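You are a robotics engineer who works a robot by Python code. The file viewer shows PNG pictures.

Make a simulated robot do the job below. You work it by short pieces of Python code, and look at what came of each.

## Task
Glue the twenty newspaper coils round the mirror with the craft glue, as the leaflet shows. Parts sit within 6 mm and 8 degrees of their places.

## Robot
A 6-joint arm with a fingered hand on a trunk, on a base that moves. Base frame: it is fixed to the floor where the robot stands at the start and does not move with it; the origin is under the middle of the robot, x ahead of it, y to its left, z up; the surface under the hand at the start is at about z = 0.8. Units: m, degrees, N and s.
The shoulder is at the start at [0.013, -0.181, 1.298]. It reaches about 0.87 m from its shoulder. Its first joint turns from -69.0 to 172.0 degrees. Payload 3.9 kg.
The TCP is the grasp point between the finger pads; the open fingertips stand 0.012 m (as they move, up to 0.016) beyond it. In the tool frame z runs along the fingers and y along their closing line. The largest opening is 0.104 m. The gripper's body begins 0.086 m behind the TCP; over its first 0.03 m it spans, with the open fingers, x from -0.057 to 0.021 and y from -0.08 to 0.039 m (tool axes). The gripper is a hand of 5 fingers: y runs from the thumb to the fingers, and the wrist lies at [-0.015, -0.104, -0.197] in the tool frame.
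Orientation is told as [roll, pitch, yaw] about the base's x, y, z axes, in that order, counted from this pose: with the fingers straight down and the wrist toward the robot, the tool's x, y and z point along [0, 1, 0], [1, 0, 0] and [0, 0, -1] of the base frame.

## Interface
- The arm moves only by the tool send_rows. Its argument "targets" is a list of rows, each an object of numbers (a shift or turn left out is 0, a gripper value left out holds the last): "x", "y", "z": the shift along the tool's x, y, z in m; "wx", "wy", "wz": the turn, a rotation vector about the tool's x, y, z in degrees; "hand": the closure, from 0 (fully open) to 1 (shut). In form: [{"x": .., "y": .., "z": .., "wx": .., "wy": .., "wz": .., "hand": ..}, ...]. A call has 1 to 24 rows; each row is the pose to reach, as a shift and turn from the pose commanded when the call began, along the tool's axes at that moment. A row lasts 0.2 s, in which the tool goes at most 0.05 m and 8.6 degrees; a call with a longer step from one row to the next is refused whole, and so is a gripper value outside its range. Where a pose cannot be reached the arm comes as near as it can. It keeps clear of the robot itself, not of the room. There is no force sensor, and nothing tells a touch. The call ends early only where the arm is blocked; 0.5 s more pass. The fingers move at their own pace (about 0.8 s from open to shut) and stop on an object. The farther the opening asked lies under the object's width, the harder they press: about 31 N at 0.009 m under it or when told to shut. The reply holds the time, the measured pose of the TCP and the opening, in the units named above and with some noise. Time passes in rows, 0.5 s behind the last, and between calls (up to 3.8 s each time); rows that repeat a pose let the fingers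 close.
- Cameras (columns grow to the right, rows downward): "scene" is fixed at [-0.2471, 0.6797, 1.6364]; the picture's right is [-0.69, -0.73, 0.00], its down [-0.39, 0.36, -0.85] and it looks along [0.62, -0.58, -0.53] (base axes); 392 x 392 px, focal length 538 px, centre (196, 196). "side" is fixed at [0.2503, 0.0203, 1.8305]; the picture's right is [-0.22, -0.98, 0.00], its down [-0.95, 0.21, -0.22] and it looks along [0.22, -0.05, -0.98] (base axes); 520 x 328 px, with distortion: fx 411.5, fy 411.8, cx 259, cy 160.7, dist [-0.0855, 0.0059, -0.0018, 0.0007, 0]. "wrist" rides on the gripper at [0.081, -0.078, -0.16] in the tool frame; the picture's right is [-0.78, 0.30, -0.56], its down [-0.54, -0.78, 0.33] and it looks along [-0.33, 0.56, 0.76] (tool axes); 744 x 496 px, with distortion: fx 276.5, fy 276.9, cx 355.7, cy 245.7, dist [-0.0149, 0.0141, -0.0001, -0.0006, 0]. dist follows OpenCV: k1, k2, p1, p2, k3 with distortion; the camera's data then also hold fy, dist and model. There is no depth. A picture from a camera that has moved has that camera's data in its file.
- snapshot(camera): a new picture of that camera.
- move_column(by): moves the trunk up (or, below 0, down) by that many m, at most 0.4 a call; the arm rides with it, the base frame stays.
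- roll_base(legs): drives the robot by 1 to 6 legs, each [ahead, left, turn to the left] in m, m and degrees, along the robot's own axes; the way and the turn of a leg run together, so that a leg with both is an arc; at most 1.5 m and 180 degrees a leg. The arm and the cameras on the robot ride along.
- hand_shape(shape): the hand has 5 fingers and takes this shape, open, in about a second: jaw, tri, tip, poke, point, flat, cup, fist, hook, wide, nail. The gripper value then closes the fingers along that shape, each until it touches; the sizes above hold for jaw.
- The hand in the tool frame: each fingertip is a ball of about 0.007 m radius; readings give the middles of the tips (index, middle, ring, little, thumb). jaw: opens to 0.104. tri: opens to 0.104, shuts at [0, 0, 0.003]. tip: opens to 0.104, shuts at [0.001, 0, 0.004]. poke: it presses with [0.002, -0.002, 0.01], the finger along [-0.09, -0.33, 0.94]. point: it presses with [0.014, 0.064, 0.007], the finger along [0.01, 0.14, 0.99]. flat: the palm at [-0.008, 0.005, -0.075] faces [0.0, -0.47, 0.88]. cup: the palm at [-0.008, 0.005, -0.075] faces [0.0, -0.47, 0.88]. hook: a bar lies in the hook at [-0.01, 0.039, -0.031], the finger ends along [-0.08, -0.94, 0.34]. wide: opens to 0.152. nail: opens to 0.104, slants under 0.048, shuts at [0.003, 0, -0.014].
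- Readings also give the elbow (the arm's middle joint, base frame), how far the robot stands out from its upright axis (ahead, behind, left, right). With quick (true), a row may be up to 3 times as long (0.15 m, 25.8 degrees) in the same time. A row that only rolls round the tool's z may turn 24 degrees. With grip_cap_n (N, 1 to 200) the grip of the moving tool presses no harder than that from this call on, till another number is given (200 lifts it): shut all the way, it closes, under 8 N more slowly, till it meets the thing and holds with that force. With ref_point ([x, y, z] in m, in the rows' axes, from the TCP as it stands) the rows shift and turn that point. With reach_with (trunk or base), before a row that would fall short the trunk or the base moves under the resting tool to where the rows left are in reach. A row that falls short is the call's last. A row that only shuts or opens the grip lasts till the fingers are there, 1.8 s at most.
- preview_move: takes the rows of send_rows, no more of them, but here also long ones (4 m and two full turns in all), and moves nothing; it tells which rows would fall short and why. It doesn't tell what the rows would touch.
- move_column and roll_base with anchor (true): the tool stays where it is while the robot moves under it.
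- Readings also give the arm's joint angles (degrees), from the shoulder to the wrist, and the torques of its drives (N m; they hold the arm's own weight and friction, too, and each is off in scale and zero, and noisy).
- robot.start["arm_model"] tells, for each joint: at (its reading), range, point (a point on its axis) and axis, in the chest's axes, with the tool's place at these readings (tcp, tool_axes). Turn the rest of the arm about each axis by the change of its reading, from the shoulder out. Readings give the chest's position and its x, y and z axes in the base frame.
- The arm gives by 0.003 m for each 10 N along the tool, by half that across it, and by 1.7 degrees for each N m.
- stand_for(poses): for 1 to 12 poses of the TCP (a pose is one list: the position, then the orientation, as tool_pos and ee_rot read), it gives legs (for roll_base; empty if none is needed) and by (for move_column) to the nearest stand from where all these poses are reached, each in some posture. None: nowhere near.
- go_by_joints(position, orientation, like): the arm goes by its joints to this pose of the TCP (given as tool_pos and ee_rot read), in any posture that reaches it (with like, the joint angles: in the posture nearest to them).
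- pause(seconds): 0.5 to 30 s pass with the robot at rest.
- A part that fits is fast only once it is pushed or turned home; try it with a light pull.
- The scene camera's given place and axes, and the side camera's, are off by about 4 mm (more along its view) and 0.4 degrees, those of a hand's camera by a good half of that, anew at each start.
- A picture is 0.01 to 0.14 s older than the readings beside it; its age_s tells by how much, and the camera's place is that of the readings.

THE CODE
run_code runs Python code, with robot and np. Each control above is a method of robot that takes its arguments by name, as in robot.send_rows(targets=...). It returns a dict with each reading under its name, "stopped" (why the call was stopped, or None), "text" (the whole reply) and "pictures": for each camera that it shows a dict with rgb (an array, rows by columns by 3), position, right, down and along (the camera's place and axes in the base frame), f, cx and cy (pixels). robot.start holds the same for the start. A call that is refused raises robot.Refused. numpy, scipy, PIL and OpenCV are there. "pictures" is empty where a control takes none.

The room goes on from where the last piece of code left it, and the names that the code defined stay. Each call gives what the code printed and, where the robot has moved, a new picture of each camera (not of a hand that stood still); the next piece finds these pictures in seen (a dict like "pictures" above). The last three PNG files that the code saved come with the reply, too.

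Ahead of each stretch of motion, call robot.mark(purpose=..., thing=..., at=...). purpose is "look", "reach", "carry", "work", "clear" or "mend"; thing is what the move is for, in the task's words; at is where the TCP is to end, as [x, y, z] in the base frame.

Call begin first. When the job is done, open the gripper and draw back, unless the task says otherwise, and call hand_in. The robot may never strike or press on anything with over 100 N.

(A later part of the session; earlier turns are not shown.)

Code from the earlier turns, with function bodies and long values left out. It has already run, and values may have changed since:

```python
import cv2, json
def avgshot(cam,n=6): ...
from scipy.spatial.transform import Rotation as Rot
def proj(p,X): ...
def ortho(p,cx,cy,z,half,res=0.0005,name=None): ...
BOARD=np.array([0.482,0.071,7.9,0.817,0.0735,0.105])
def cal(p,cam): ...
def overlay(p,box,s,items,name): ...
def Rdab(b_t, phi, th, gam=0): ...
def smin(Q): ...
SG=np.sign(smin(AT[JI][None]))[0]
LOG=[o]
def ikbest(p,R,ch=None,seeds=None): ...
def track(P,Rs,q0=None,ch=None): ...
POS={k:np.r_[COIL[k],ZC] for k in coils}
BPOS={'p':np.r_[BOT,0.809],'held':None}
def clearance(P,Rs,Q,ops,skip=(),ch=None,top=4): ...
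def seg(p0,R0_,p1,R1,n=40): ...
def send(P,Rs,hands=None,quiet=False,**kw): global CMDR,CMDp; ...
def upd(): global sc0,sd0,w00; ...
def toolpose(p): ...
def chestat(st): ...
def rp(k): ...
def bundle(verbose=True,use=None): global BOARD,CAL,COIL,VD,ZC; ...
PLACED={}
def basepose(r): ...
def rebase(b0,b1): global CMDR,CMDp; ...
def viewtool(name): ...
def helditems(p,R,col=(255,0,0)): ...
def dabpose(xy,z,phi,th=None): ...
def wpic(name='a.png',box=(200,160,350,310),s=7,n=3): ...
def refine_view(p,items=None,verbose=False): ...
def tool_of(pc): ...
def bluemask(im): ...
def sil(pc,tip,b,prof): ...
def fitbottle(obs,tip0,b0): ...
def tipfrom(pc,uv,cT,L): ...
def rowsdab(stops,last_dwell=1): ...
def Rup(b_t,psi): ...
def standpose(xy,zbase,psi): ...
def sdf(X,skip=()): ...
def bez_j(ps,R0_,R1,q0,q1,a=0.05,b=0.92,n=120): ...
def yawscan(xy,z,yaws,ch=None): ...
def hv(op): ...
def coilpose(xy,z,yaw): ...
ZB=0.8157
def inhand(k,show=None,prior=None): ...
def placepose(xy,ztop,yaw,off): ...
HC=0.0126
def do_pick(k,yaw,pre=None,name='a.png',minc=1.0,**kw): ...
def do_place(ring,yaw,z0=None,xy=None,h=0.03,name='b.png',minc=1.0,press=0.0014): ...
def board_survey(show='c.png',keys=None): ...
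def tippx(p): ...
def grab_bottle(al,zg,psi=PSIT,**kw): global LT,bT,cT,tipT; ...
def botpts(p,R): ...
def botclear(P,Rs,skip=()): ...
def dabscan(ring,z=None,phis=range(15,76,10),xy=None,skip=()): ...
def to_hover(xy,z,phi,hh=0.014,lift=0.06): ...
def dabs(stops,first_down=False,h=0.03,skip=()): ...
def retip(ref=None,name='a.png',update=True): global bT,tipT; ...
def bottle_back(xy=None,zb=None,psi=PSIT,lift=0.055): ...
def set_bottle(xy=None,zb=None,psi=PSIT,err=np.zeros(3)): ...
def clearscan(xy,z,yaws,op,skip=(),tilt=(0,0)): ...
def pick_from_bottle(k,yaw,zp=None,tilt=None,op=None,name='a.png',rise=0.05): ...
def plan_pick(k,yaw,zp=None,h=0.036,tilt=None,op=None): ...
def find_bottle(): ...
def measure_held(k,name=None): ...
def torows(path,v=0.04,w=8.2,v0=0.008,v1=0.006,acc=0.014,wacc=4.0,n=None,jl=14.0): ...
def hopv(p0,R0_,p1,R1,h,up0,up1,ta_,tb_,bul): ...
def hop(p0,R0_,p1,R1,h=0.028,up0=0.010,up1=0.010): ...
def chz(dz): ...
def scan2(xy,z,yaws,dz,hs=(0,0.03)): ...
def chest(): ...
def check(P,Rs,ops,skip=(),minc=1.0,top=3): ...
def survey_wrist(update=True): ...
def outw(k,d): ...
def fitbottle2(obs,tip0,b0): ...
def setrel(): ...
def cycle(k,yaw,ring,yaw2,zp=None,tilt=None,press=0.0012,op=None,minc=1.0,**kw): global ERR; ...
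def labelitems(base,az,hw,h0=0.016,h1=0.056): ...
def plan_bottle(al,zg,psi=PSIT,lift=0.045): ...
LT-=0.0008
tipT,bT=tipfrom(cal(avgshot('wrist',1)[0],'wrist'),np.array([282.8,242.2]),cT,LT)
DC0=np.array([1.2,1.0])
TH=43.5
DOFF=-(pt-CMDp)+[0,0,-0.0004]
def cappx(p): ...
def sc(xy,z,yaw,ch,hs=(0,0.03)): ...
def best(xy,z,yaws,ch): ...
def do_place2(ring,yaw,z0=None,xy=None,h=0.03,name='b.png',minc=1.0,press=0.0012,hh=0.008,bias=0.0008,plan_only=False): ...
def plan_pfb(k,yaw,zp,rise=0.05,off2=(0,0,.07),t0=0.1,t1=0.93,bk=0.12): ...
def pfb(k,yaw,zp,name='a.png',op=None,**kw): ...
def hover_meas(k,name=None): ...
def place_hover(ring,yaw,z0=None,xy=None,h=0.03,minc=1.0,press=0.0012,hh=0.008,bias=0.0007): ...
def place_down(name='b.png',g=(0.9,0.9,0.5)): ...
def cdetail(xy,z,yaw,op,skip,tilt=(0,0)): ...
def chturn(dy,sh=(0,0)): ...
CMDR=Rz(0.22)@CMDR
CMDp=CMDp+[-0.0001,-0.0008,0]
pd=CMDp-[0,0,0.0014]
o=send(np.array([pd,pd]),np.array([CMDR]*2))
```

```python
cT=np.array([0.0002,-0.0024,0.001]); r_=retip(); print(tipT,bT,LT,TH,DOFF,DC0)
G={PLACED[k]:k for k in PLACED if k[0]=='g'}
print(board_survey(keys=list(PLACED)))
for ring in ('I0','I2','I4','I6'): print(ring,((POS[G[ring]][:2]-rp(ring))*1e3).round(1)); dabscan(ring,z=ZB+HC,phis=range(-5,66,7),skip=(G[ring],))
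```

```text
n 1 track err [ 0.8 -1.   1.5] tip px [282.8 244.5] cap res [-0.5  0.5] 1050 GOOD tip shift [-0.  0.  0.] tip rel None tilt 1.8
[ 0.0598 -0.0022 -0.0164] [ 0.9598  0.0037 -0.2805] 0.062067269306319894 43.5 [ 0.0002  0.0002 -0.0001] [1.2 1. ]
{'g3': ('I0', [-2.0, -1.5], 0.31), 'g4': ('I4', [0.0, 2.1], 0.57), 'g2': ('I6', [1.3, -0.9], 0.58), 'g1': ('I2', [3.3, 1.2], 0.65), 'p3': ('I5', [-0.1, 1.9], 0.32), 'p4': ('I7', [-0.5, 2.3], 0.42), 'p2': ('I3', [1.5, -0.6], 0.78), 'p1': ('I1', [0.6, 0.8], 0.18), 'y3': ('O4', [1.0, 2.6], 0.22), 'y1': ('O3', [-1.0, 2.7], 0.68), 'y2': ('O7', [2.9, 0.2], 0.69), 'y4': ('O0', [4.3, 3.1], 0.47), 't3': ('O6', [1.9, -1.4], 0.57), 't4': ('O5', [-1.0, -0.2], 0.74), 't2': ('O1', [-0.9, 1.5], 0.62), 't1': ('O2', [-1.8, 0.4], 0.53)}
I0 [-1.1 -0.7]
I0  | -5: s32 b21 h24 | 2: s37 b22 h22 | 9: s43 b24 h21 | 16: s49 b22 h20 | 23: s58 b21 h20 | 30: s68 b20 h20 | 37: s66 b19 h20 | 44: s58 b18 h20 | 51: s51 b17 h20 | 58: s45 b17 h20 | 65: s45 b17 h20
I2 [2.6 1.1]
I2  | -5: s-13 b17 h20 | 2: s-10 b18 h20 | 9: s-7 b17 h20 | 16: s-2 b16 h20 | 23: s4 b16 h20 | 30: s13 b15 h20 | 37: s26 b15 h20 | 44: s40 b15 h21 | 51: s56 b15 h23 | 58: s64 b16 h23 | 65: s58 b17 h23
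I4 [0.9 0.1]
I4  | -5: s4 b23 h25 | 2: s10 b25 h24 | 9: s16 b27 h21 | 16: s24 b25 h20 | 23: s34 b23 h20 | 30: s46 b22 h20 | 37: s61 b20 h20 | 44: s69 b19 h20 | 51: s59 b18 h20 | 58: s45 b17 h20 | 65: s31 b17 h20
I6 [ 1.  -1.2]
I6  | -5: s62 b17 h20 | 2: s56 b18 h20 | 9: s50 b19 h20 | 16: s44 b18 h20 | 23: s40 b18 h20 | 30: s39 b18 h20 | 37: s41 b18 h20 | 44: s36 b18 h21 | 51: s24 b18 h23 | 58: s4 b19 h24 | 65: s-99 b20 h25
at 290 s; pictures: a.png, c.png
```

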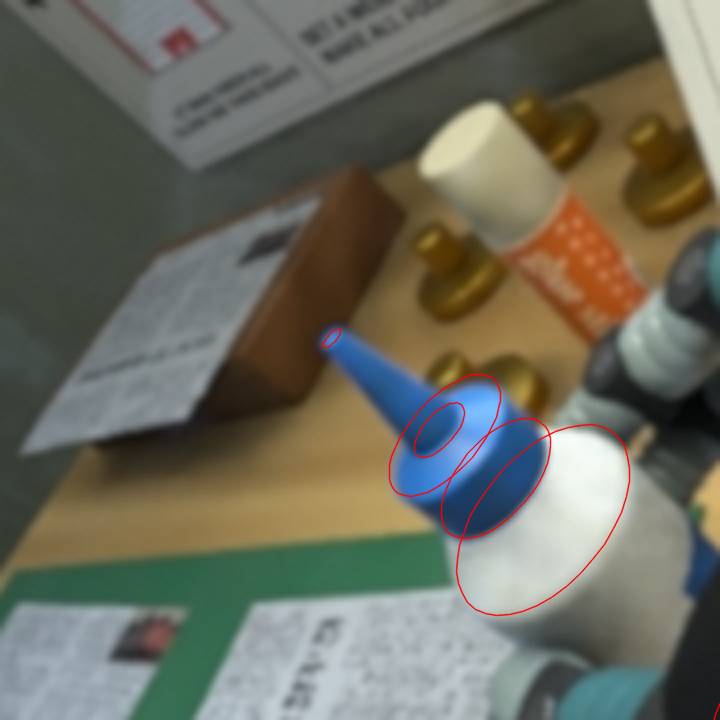

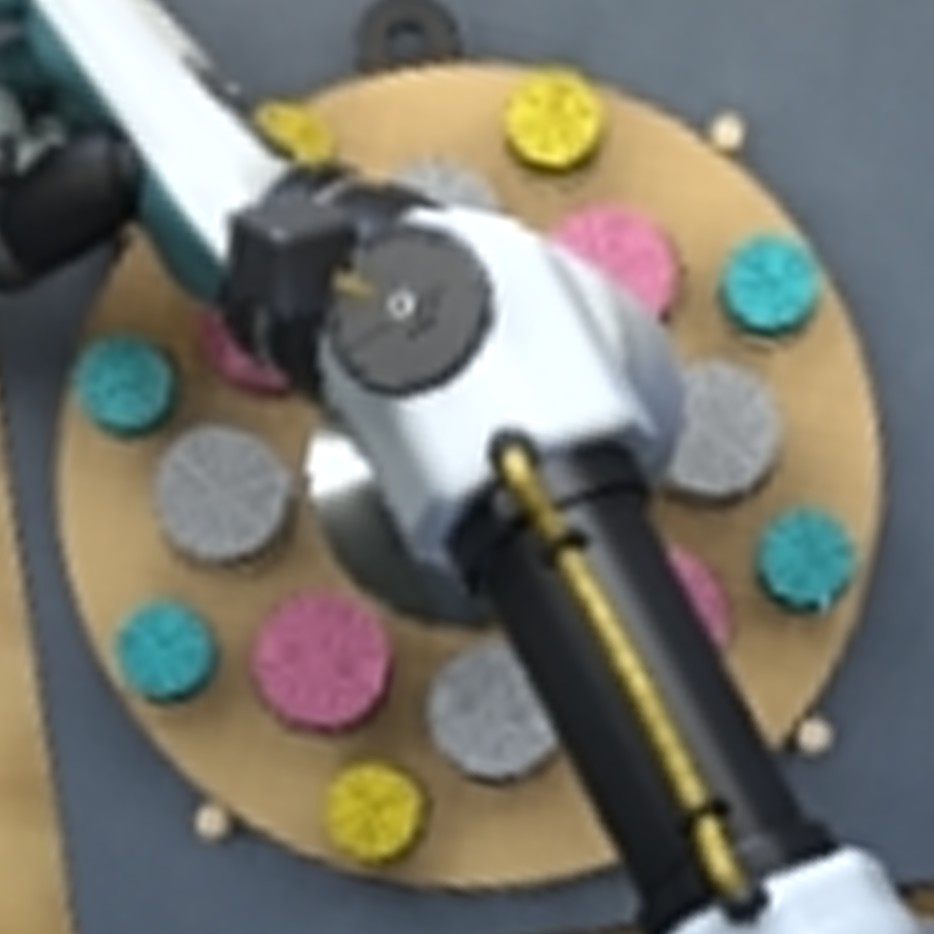

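```python
for ax,ang in (('y',0),('y',3),('y',-3),('z',3),('z',-3)):
    M=Rot.from_euler(ax,ang,degrees=True).as_matrix(); b2=M@bT; t2_=cT+M@(tipT-cT); s=''
    for ring,phi in (('I2',55),('I4',42),('I6',32),('I0',38)):
        R=Rdab(b2,phi,43.5); p=np.r_[rp(ring),ZB+HC+0.002]-R@t2_; q,m=ikbest(p,R,seeds=[[0,20,100,40,-40,-130],[0,20,100,0,-30,-80]]); s+=' %s %d %s'%(ring,m,q.round(0))
    print(ax,ang,b2.round(3),s)
```

```text
y 0 [ 0.96   0.004 -0.281]  I2 65 [ -18.   19.  114.   38.  -38. -124.] I4 70 [-36.  22. 120.  14. -23. -96.] I6 39 [-30.  35. 106.  -1. -17. -63.] I0 65 [ -11.   25.  102.   25.  -30. -101.]
y 3 [ 0.944  0.004 -0.33 ]  I2 62 [ -19.   19.  114.   41.  -35. -128.] I4 67 [-37.  21. 119.  14. -19. -99.] I6 23 [-31.  34. 103.  -9. -12. -59.] I0 59 [ -11.   24.  101.   25.  -27. -104.]
y -3 [ 0.973  0.004 -0.23 ]  I2 64 [ -17.   18.  115.   36.  -42. -120.] I4 66 [-36.  22. 122.  14. -27. -93.] I6 52 [-30.  36. 108.   3. -21. -65.] I0 70 [-10.  25. 102.  25. -34. -99.]
z 3 [ 0.958  0.054 -0.281]  I2 64 [ -18.   18.  115.   37.  -41. -125.] I4 68 [-36.  22. 121.  14. -26. -98.] I6 48 [-30.  35. 107.   2. -19. -69.] I0 68 [ -10.   25.  102.   25.  -33. -103.]
z -3 [ 0.959 -0.047 -0.281]  I2 64 [ -19.   19.  114.   40.  -36. -123.] I4 70 [-37.  22. 120.  14. -20. -94.] I6 28 [-31.  35. 104.  -6. -13. -57.] I0 61 [-11.  25. 101.  25. -28. -99.]
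at 290 s; pictures: none, as the robot has not moved
```

```python
POS['g4']=np.r_[rp('I4')+[-0.0004,0.0019],ZB+HC]
RED={r:(rp(r)+POS[G[r]][:2])/2 for r in G}; ZG=ZB+HC
TH=41; pt,Rt=to_hover(RED['I2'],ZG,55)
for ring in ('I0','I4','I6'): dabscan(ring,z=ZG,phis=range(-5,59,7),skip=(G[ring],))
```

```text
rows 24 ik 0.0000 qend [ -19.   20.  116.   40.  -36. -123.] j1min 20 smin 36 dq 9 [(20.6, 'y4', 'h14', 0), (24.6, 'p1', 'h15', 0), (34.4, 'g3', 'h15', 0)]
  bottle clear (np.float64(18.1), 'g1')
t 294.9 pos [0.4947, 0.1819, 0.8907] err [0.7 1.6 2.1] [-0.1  0.2 -0. ] open 0.0267 q [ -20.   20.  116.   39.  -36. -123.] chest z 1.3276
  n 8 track err [0.  0.1 1.5] tip px [262.2 260.5] cap res [ 9.4 -8.5] 1099 DOUBT tip shift [ 2.6 -3.8 25.1] tip rel [24.2  2.7  7.6] tilt 29.3
I0  | -5: s32 b21 h26 | 2: s37 b23 h24 | 9: s43 b25 h22 | 16: s49 b23 h22 | 23: s56 b22 h22 | 30: s62 b21 h22 | 37: s60 b20 h22 | 44: s52 b19 h23 | 51: s45 b18 h23 | 58: s40 b18 h23
I4  | -5: s5 b24 h26 | 2: s11 b26 h25 | 9: s18 b27 h23 | 16: s26 b25 h22 | 23: s35 b24 h22 | 30: s46 b22 h22 | 37: s61 b21 h22 | 44: s63 b20 h22 | 51: s50 b19 h22 | 58: s36 b18 h22
I6  | -5: s57 b18 h22 | 2: s50 b18 h22 | 9: s41 b20 h22 | 16: s33 b19 h22 | 23: s24 b19 h23 | 30: s18 b19 h23 | 37: s24 b18 h23 | 44: s28 b19 h24 | 51: s17 b19 h25 | 58: s-99 b20 h25
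at 295 s; pictures: scene, wrist, side, a.png
```

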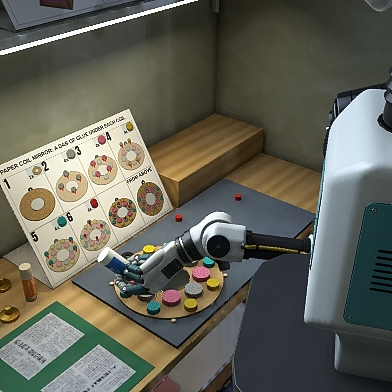

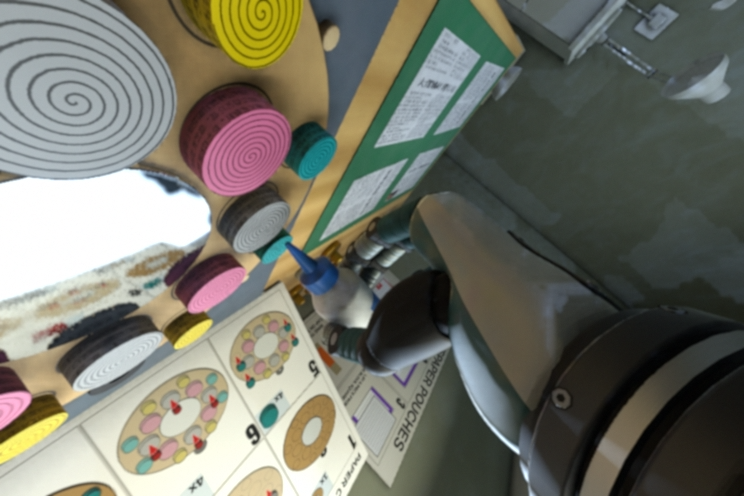

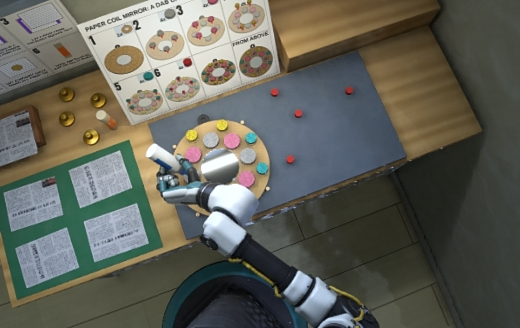

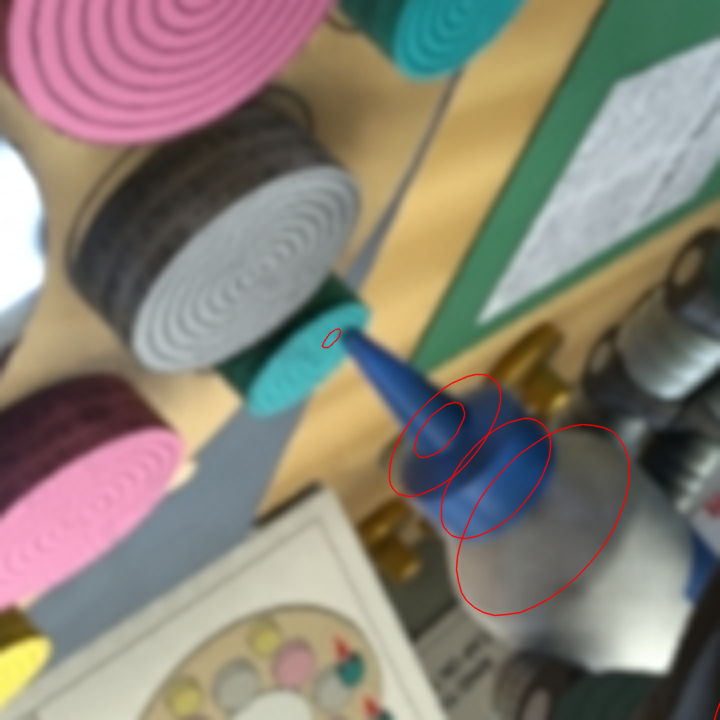

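```python
p,_=avgshot('wrist',4); im=p['rgb']
for y in range(238,252): print(y,' '.join('%3d,%3d,%3d'%tuple(im[y,x]) for x in range(282,292)))
```

```text
238  50,124,124  57,139,140  63,150,151  63,155,157  61,156,159  60,157,160  60,159,162  65,160,163  77,160,159 103,160,149
239  62,152,155  64,158,161  64,162,164  66,164,167  65,162,166  64,162,166  63,161,165  62,157,160  73,157,156 107,165,154
240  64,163,166  64,165,169  63,162,166  64,160,164  63,156,160  63,154,159  64,153,158  66,152,156  81,155,154 120,169,156
241  62,164,167  66,166,170  63,159,164  60,148,153  53,134,140  49,124,131  51,124,131  61,131,136  90,147,144 140,173,155
242  62,163,167  65,163,167  64,153,159  54,131,138  41,105,116  31, 86,100  32, 85, 99  48, 97,107  90,127,128 146,163,146
243  62,163,166  63,159,164  58,142,149  44,111,123  31, 82, 99  26, 68, 89  26, 64, 87  35, 70, 90  71, 96,104 127,134,125
244  68,170,174  69,166,172  58,142,151  40,104,120  31, 78,101  34, 71,102  34, 68,101  33, 63, 94  48, 69, 92  84, 92,100
245  69,172,177  72,171,178  65,152,163  49,118,136  40, 91,119  43, 84,120  42, 78,118  38, 71,111  36, 63, 99  48, 64, 91
246  65,169,173  71,172,179  70,162,173  60,137,155  50,109,137  47, 92,129  46, 84,128  43, 79,125  38, 71,117  36, 64,105
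247  66,170,174  70,172,177  74,169,177  73,153,166  66,127,149  57,102,134  52, 89,130  48, 84,131  44, 80,130  39, 73,123
248  70,175,179  71,174,178  78,171,175  88,164,169  95,149,160  89,125,145  71,100,132  58, 88,132  50, 86,137  44, 82,136
249  75,179,183  78,177,178  89,172,170 113,174,169 136,173,167 137,156,158 110,125,142  78, 99,134  59, 90,138  51, 87,143
250  80,180,182  90,177,174 109,175,165 144,183,164 174,188,164 179,179,160 153,151,149 108,117,138  72, 95,137  58, 91,146
251  92,179,178 110,178,168 139,181,160 172,187,154 198,192,152 204,188,150 184,169,147 139,137,141  93,107,138  67, 95,145
at 295 s; pictures: none, as the robot has not moved
```

```python
_bm0=bluemask
def bluemask(rgb):
    f=rgb.astype(np.float32); return _bm0(rgb)*(((f[...,2]-f[...,1])/(f[...,2]+10))>0.13)
def cappx(p):
    f=p['rgb'][225:305,275:360].astype(np.float32); m=((((f[...,2]-f[...,0])/(f.sum(2)+20))>0.13)&(f[...,2]>f[...,1]*1.08)).astype(np.uint8); m=cv2.morphologyEx(m,cv2.MORPH_CLOSE,np.ones((7,7),np.uint8))
    m=cv2.morphologyEx(m,cv2.MORPH_OPEN,cv2.getStructuringElement(cv2.MORPH_ELLIPSE,(17,17))); ys,xs=np.nonzero(m)
    return np.array([xs.mean()+275.5,ys.mean()+225.5]),len(xs)
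pt,Rt=retip(np.r_[RED['I2'],ZG])
```

```text
  n 7 track err [-0.   0.1  1.4] tip px [286.8 244. ] cap res [0.6 2.2] 943 GOOD tip shift [-1.2 -0.4 -3.7] tip rel [-3.1 -0.7 17.7] tilt 44.1
at 295 s; pictures: a.png
```

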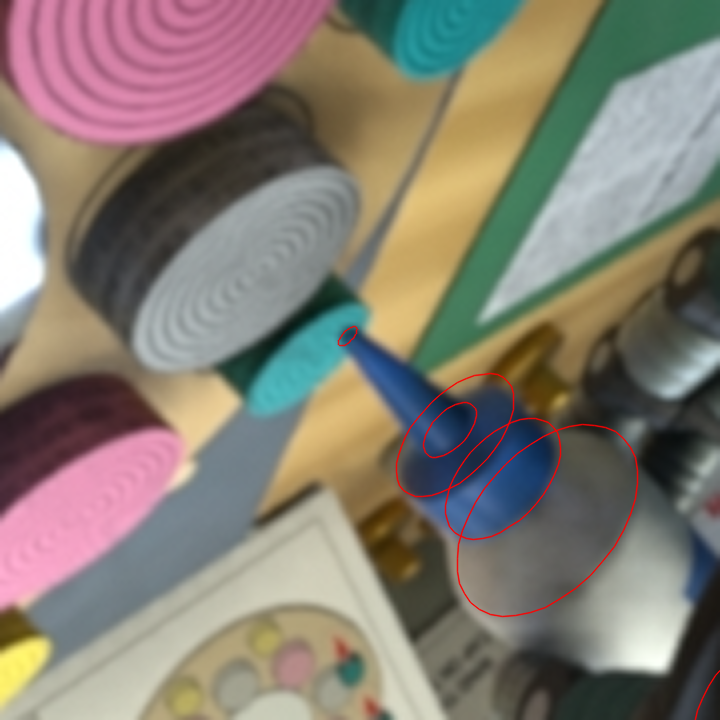

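```python
TH=43.5; CMDp=CMDp+[0,0,0.0012]
for ring in ('I0','I4','I6'): dabscan(ring,z=ZG,phis=range(-12,59,7),skip=(G[ring],))
def dabplan(stops,h=0.022):
    P=[];Rs=[]; p0,R_=CMDp,CMDR
    for i,(xy,z,phi) in enumerate(stops):
        pd,Rd=dabpose(xy,z+0.0024,phi); pd=pd+DOFF
        path=seg(p0,R_,pd,Rd) if i==0 else hop(p0,R_,pd,Rd,h=h,up0=0.010,up1=0.010)
        a,b=torows(path,v=0.032,v0=0.007,v1=0.003,acc=0.009); P+=list(a)+[pd]; Rs+=list(b)+[Rd]; p0,R_=pd,Rd
    P,Rs=np.array(P),np.array(Rs); Q,E=track(P,Rs); return len(P),E.max().round(4),(smin(Q)*SG*1000).min().round(0),Q[:,1].min().round(0),np.abs(np.diff(Q,axis=0)).max().round(0),Q[-1].round(0)
for seq in ([('I2',55),('I4',40),('I0',25),('I6',5)],[('I2',55),('I0',38),('I4',30),('I6',5)],[('I2',55),('I4',40),('I6',38),('I0',40)],[('I2',55),('I4',35),('I6',8),('I0',30)]):
    print(seq,dabplan([(RED[r],ZG,ph) for r,ph in seq]))
```

```text
I0  | -12: s28 b19 h23 | -5: s32 b21 h22 | 2: s37 b22 h21 | 9: s43 b24 h20 | 16: s46 b22 h20 | 23: s52 b21 h20 | 30: s59 b20 h20 | 37: s58 b19 h20 | 44: s50 b18 h20 | 51: s43 b17 h20 | 58: s39 b17 h20
I4  | -12: s2 b22 h23 | -5: s6 b23 h22 | 2: s12 b25 h22 | 9: s19 b27 h21 | 16: s27 b25 h20 | 23: s31 b23 h20 | 30: s43 b22 h20 | 37: s59 b20 h20 | 44: s60 b19 h20 | 51: s47 b18 h20 | 58: s34 b17 h20
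I6  | -12: s54 b16 h20 | -5: s56 b17 h20 | 2: s47 b18 h20 | 9: s39 b19 h20 | 16: s29 b18 h20 | 23: s20 b18 h20 | 30: s14 b18 h20 | 37: s24 b18 h20 | 44: s27 b18 h21 | 51: s15 b18 h23 | 58: s-99 b19 h24
[('I2', 55), ('I4', 40), ('I0', 25), ('I6', 5)] (29, np.float64(0.0), np.float64(44.0), np.float64(17.0), np.float64(13.0), array([-22.,  22.,  99., -38., -32., -32.]))
[('I2', 55), ('I0', 38), ('I4', 30), ('I6', 5)] (30, np.float64(0.0), np.float64(39.0), np.float64(12.0), np.float64(13.0), array([-22.,  22.,  99., -38., -32., -32.]))
[('I2', 55), ('I4', 40), ('I6', 38), ('I0', 40)] (27, np.float64(0.0), np.float64(19.0), np.float64(19.0), np.float64(12.0), array([ -12.,   26.,  101.,   30.,  -25., -108.]))
[('I2', 55), ('I4', 35), ('I6', 8), ('I0', 30)] (29, np.float64(0.0), np.float64(37.0), np.float64(15.0), np.float64(13.0), array([-10.,  20.,  98.,   8., -26., -90.]))
at 295 s; pictures: none, as the robot has not moved
```

```python
GS=tuple(G.values())
dabs([(RED['I2'],ZG,55)],first_down=True,skip=GS)
pt,Rt=retip(np.r_[RED['I2'],ZG],update=False)
```

```text
rows 3 ik 0.0000 qend [ -19.   20.  113.   42.  -34. -129.] j1min 20 smin 60 dq 4 [(22.5, 't2', 'b0', 1), (25.2, 'g1', 'b0', 1), (29.3, 't1', 'h3', 2)]
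  bottle clear (np.float64(14.4), 't2')
t 295.8 pos [0.4936, 0.1827, 0.8761] err [-1.8  0.6  1.1] [ 0.   0.3 -0.1] open 0.0267 q [ -19.   19.  114.   42.  -34. -129.] chest z 1.3276
  n 5 track err [-1.5  0.7  1.1] tip px [286.9 243.6] cap res [0.6 2.7] 918 GOOD tip shift [0.  0.3 0. ] tip rel [-1.6  1.2  3.3] tilt 43.4
at 296 s; pictures: scene, wrist, side, a.png
```

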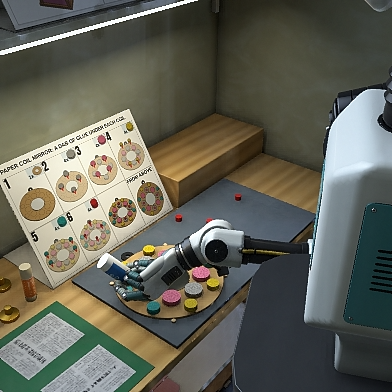

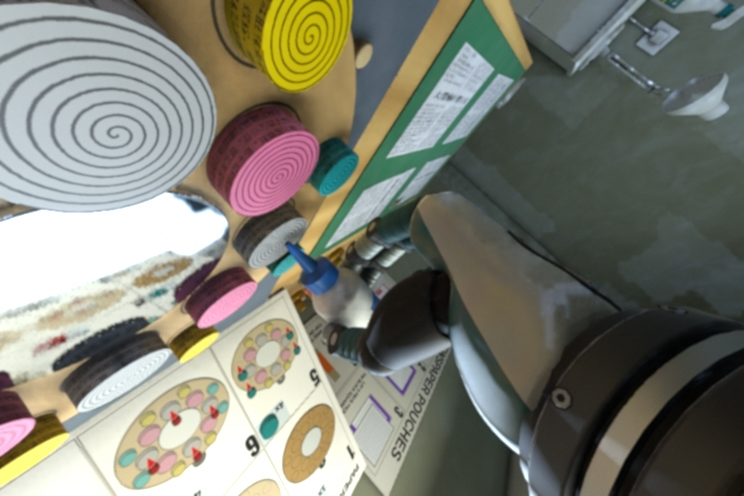

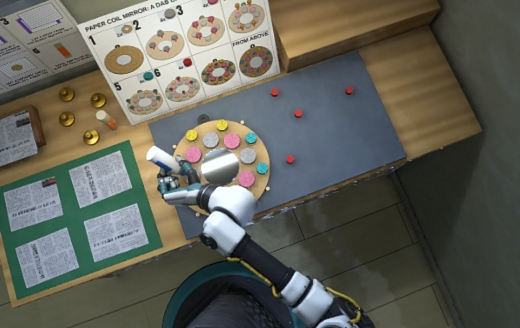

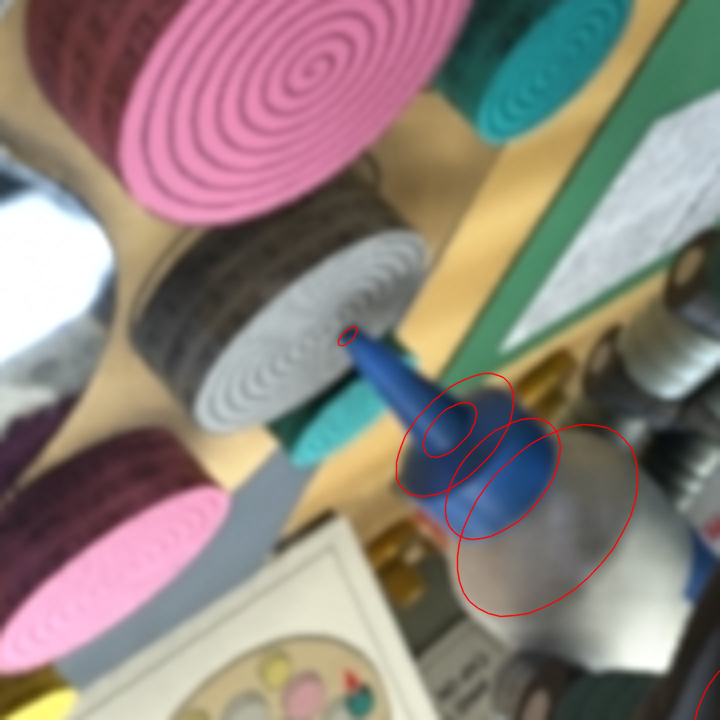

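```python
p,_=avgshot('wrist',6); wv,n=refine_view(p)
overlay(wv,(245,205,325,285),10,[],'a.png'); print(proj(wv,np.r_[RED['I2'],ZG]))
```

```text
[[280.4769 241.7523]]
at 296 s; pictures: a.png
```

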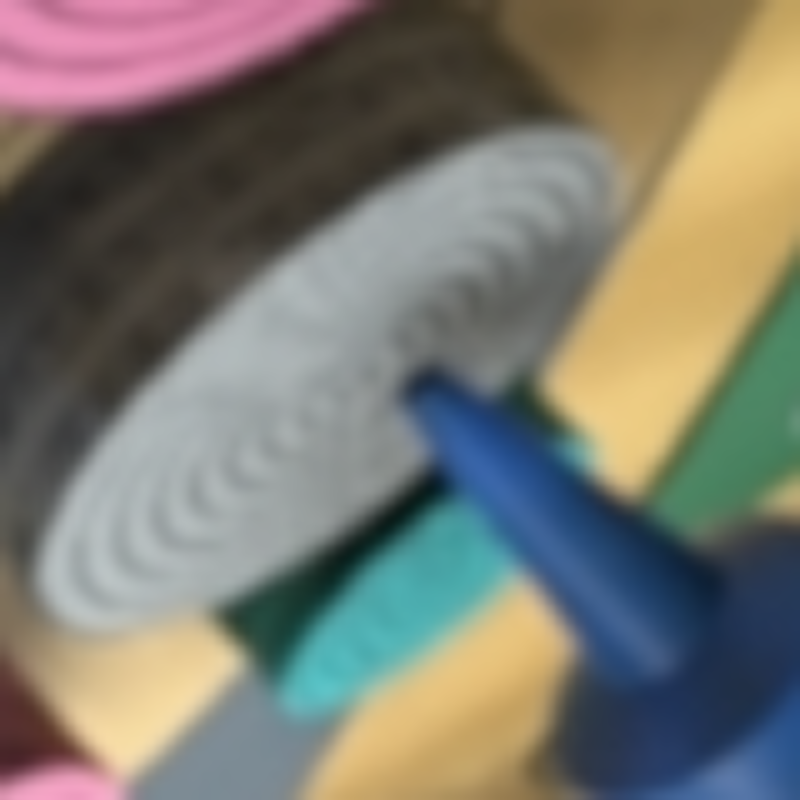

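```python
pd=CMDp+[0.001,-0.0008,-0.0013]; robot.mark(purpose="work",thing="dabs of craft glue",at=pd.round(3).tolist())
send(np.array([pd,pd]),np.array([CMDR]*2))
pt,Rt=retip(np.r_[RED['I2'],ZG],update=False,name=None)
p,_=avgshot('wrist',6); wv,n=refine_view(p); overlay(wv,(245,205,325,285),10,[],'a.png')
```

```text
t 296.4 pos [0.496, 0.1824, 0.8752] err [-0.4  1.1  1.5] [ 0.   0.3 -0.1] open 0.0266 q [ -19.   19.  113.   42.  -34. -129.] chest z 1.3276
  n 5 track err [-1.2  1.3  1. ] tip px [286.3 243.7] cap res [0.8 2.4] 934 GOOD tip shift [0.2 0.3 0.6] tip rel [0.3 0.9 1.6] tilt 43.0
at 296 s; pictures: scene, wrist, side, a.png
```

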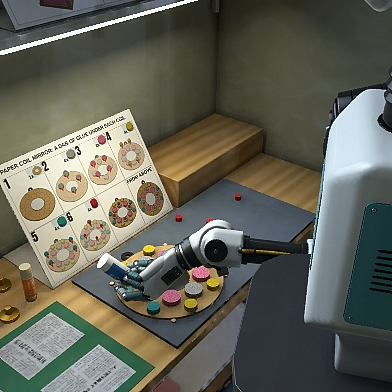

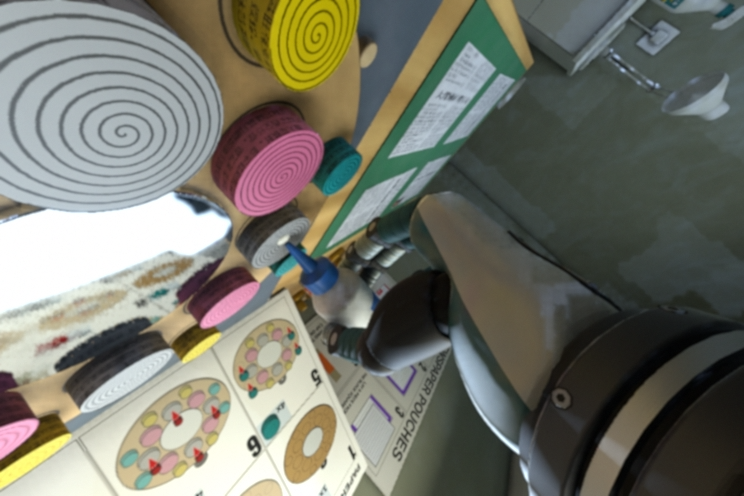

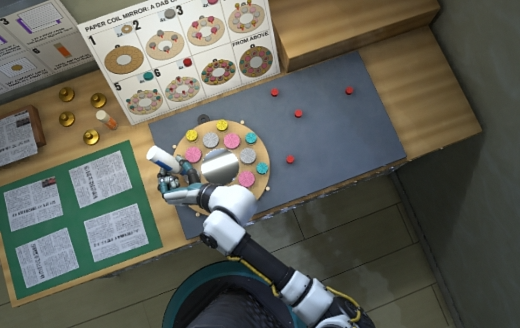

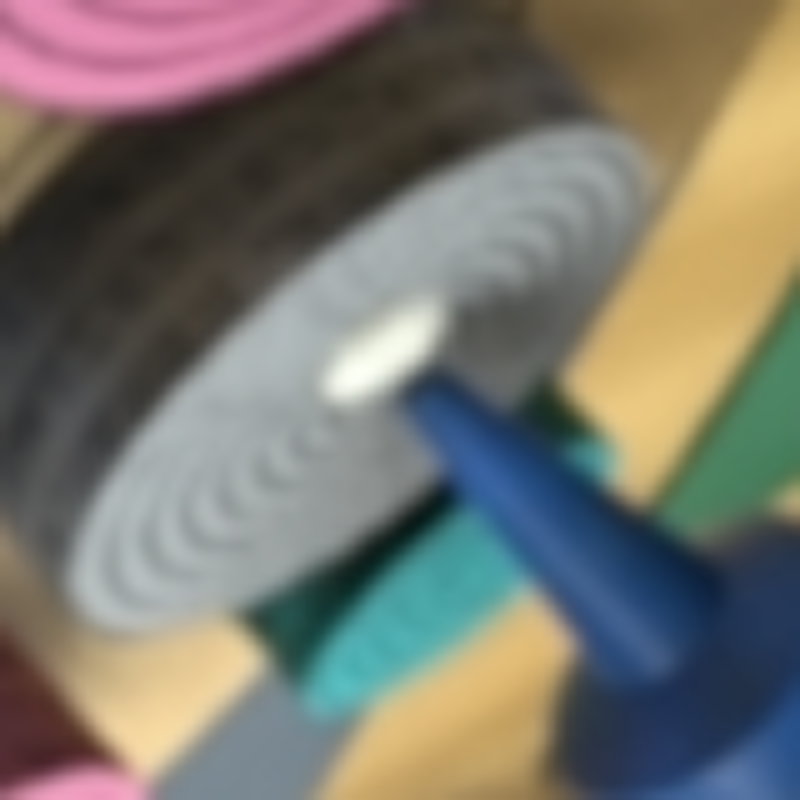

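```python
DOFF=np.array([0.0004,-0.0003,-0.0008])
dabs([(RED['I4'],ZG,35),(RED['I6'],ZG,8)],h=0.02,skip=GS)
pt,Rt=retip(np.r_[RED['I6'],ZG],update=False)
s=cal(avgshot('side',6)[0],'side'); ortho(s,*BOARD[:2],ZG,0.14,0.0003,'c.png');
```

```text
rows 18 ik 0.0000 qend [-23.  23.  99. -37. -30. -33.] j1min 15 smin 36 dq 13 [(18.7, 'p2', 'h1', 8), (18.7, 'p4', 'h1', 17), (23.1, 't3', 'b0', 16)]
  bottle clear (np.float64(17.0), 't3')
t 300.3 pos [0.5362, 0.0073, 0.8748] err [0.7 0.8 0.5] [-0.  -0.2  0.1] open 0.0258 q [-23.  23. 100. -38. -30. -33.] chest z 1.3275
  n 8 track err [-1.1  0.7  0.8] tip px [286.3 245.7] cap res [-0.2  3.4] 973 DOUBT tip shift [-0.2 -1.3 -0.4] tip rel [-1.2 -0.5  3. ] tilt 44.3
at 300 s; pictures: scene, wrist, side, a.png, c.png
```

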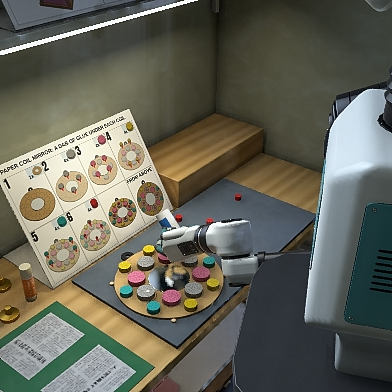

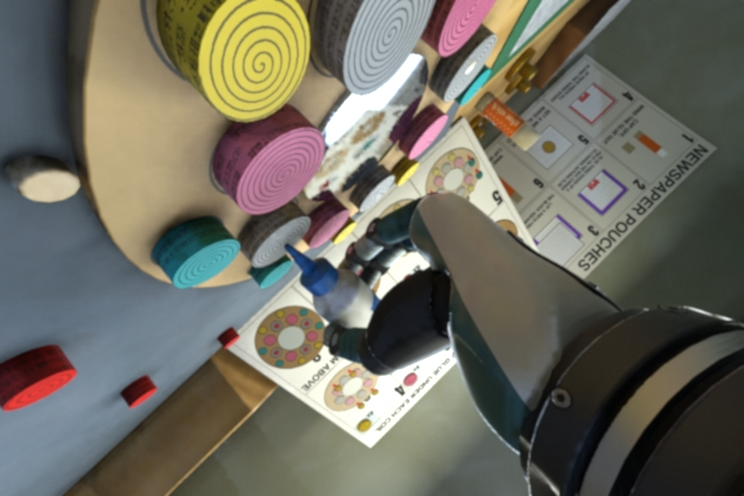

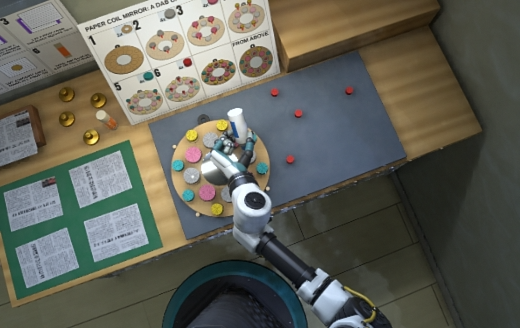

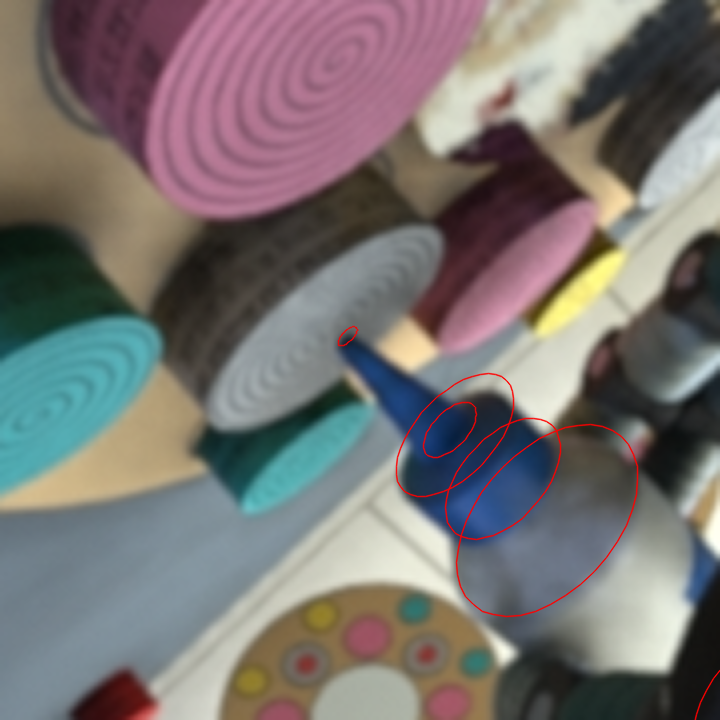

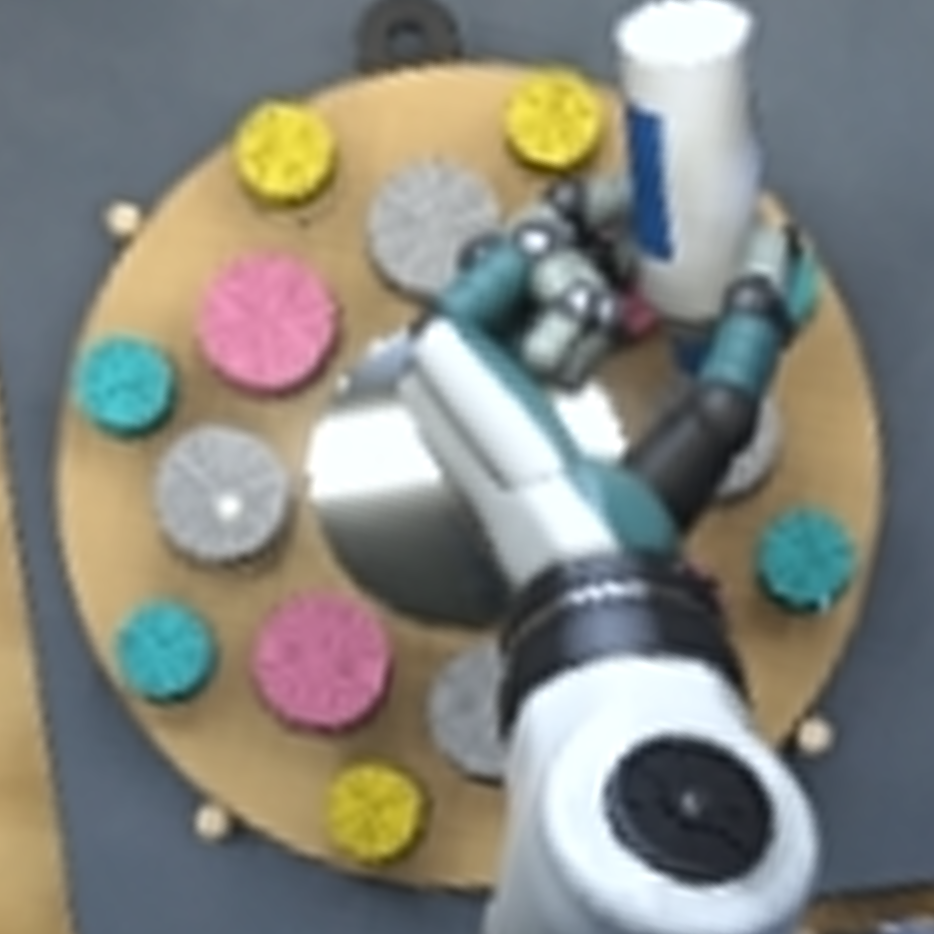

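```python
DC0=np.array([0.4,2.7]); pt,Rt=retip(np.r_[RED['I6'],ZG],name=None)
TH=42.5; e=pt-CMDp
pd,Rd=dabpose(RED['I6']+0.0012*np.array([np.cos(np.radians(8)),np.sin(np.radians(8))]),ZG+0.0015,8); pd=pd-e*0.9
print(((pd-CMDp)*1e3).round(1))
robot.mark(purpose="work",thing="dabs of craft glue",at=pd.round(3).tolist())
send(np.array([pd,pd,pd]),np.array([Rd]*3))
pt,Rt=retip(np.r_[RED['I6'],ZG],update=False,name=None)
p,_=avgshot('wrist',6); wv,n=refine_view(p); overlay(wv,(245,205,325,285),10,[],'a.png')
```

```text
n 7 track err [-1.1  0.8  0.8] tip px [286.3 245.7] cap res [-0.2  3.4] 971 GOOD tip shift [-0.2 -1.3 -0.4] tip rel [-1.2 -0.5  3. ] tilt 44.4
[ 1.  -0.4 -0. ]
t 300.9 pos [0.5371, 0.0061, 0.8758] err [ 0.6 -0.   1.5] [ 0.2 -0.   0.1] open 0.0258 q [-23.  23.  98. -44. -27. -25.] chest z 1.3269
  n 9 track err [-0.8  0.2  0.9] tip px [286.1 245.7] cap res [-0.1  3.5] 959 GOOD tip shift [0.1 0.  0.2] tip rel [ 1.7 -0.4  1.5] tilt 42.1
at 301 s; pictures: scene, wrist, side, a.png
```

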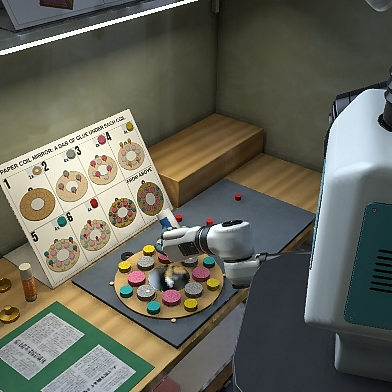

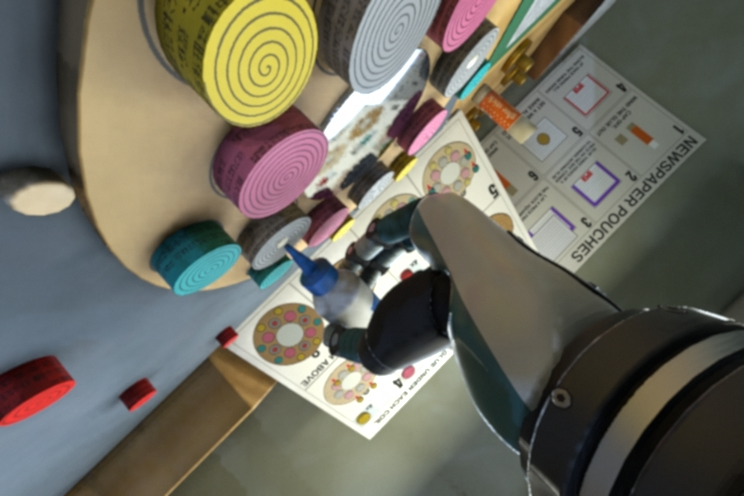

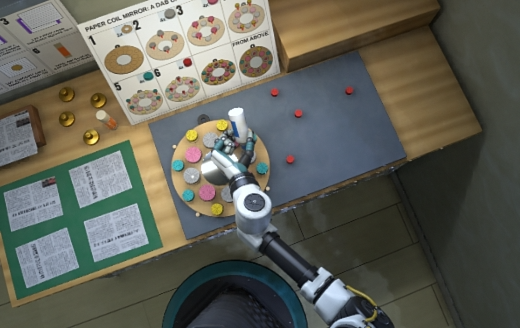

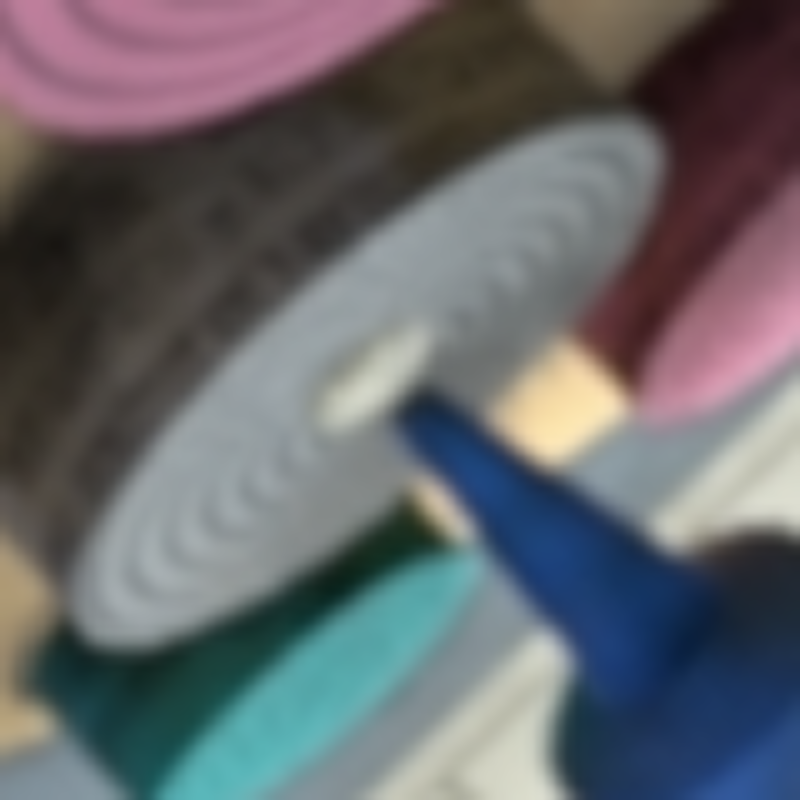

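```python
def dab1(ring,phi,purpose="work"):
    xy=RED[ring]+0.0015*np.array([np.cos(np.radians(phi)),np.sin(np.radians(phi))])
    pd,Rd=dabpose(xy,ZG+0.0015,phi); pd=pd-np.array([-0.0008,0.0004,0.0009])
    a,b=torows(hop(CMDp,CMDR,pd,Rd,h=0.02,up0=0.010,up1=0.010),v=0.032,v0=0.007,v1=0.003,acc=0.009)
    P=np.r_[a,[pd]*2]; Rs=np.r_[b,[Rd]*2]; check(P,Rs,0.033,skip=('table',),minc=4); print(botclear(P,Rs,GS))
    robot.mark(purpose=purpose,thing="dabs of craft glue",at=pd.round(3).tolist()); send(P,Rs)
    pt,Rt=retip(np.r_[RED[ring],ZG],update=False,name=None)
    p,_=avgshot('wrist',6); wv,n=refine_view(p); overlay(wv,(245,205,325,285),10,[],'a.png')
dab1('I4',32,"mend")
```

```text
rows 10 ik 0.0000 qend [-34.  13. 114.  -9. -16. -80.] j1min 13 smin 26 dq 13 [(18.9, 'p2', 'h1', 9), (24.9, 'g4', 'b0', 7), (26.6, 'y1', 'h3', 7)]
(np.float64(19.2), 'p2')
t 303.8 pos [0.4452, 0.0875, 0.8744] err [-0.1  0.4  0.3] [-0.1  0.1 -0. ] open 0.0257 q [-34.  13. 114. -10. -15. -79.] chest z 1.3261
  n 6 track err [-0.6  0.1 -0.5] tip px [287.8 247.9] cap res [-0.   2.5] 968 GOOD tip shift [-0.9 -1.8 -2.2] tip rel [-0.6 -0.5  2.3] tilt 45.4
at 304 s; pictures: scene, wrist, side, a.png
```

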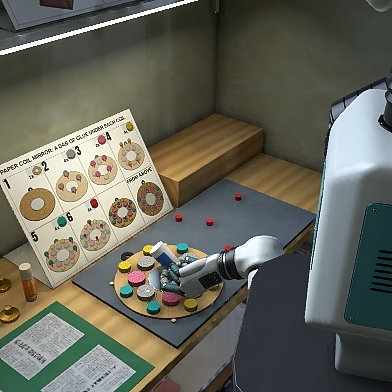

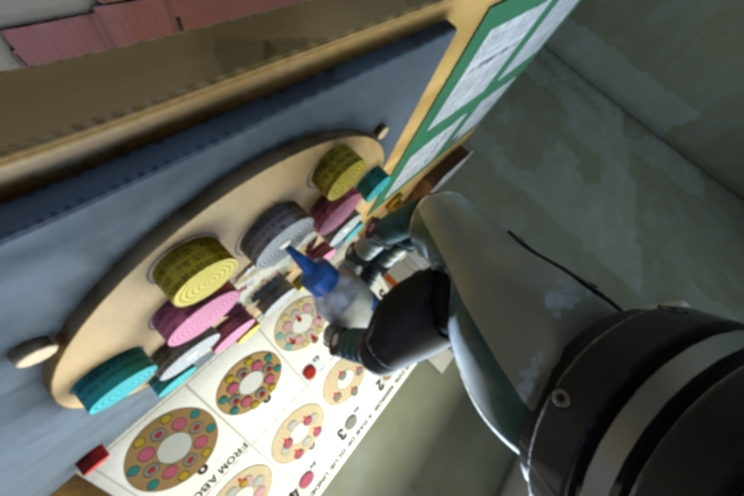

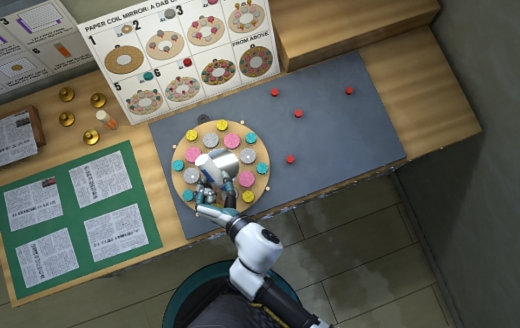

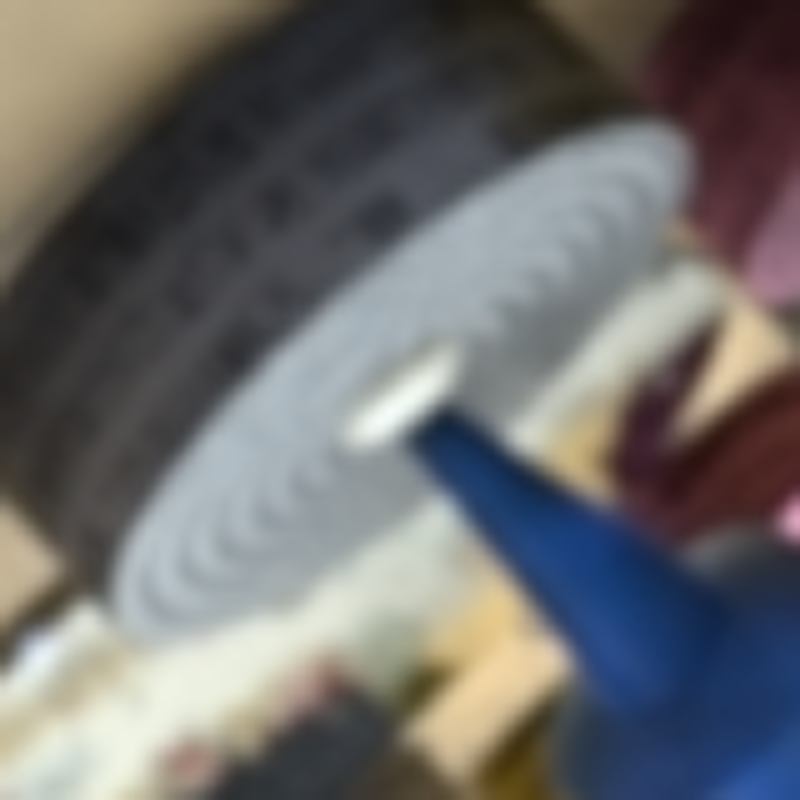

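```python
pt,Rt=retip(np.r_[RED['I4'],ZG],name=None); TH=43
def dab1(ring,phi,purpose="work",hz=0.0022):
    xy=RED[ring]+0.0015*np.array([np.cos(np.radians(phi)),np.sin(np.radians(phi))])
    pd,Rd=dabpose(xy,ZG+hz,phi); pd=pd-np.array([0.0,0.0002,0.0005])
    a,b=torows(hop(CMDp,CMDR,pd,Rd,h=0.02,up0=0.010,up1=0.010),v=0.032,v0=0.007,v1=0.003,acc=0.009)
    P=np.r_[a,[pd]*2]; Rs=np.r_[b,[Rd]*2]; print((smin(track(P,Rs)[0])*SG*1000).round(0)); check(P,Rs,0.033,skip=('table',),minc=4); print(botclear(P,Rs,GS))
    robot.mark(purpose=purpose,thing="dabs of craft glue",at=pd.round(3).tolist()); send(P,Rs)
    pt,Rt=retip(np.r_[RED[ring],ZG],update=False,name=None)
    p,_=avgshot('wrist',6); wv,n=refine_view(p); overlay(wv,(245,205,325,285),10,[],'a.png')
dab1('I0',36)
s=cal(avgshot('side',6)[0],'side'); ortho(s,*BOARD[:2],ZG,0.14,0.0003,'c.png');
```

```text
n 7 track err [-0.8  0.1 -0.5] tip px [287.8 247.9] cap res [-0.   2.5] 968 GOOD tip shift [-0.9 -1.8 -2.2] tip rel [-0.7 -0.5  2.3] tilt 45.4
[43. 50. 57. 60. 58. 54. 50. 48. 48. 48.]
  rows 10 ik 0.0000 qend [ -12.   22.   98.   22.  -19. -102.] j1min 13 smin 43 dq 7 [(15.5, 'p3', 'cam', 9), (17.2, 'y3', 'cam', 7), (19.7, 'y4', 'h1', 7)]
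(np.float64(18.2), 'y4')
t 306.6 pos [0.5869, 0.1099, 0.8746] err [-1.5  0.1 -0.3] [-0.   0.4 -0.2] open 0.0256 q [ -12.   22.   98.   21.  -19. -101.] chest z 1.3269
  n 5 track err [-1.   0.2 -0.2] tip px [289.6 248.5] cap res [0.4 2.5] 926 GOOD tip shift [-0.7 -0.6 -1.6] tip rel [-1.5  0.7  2.9] tilt 44.8
at 307 s; pictures: scene, wrist, side, a.png, c.png
```

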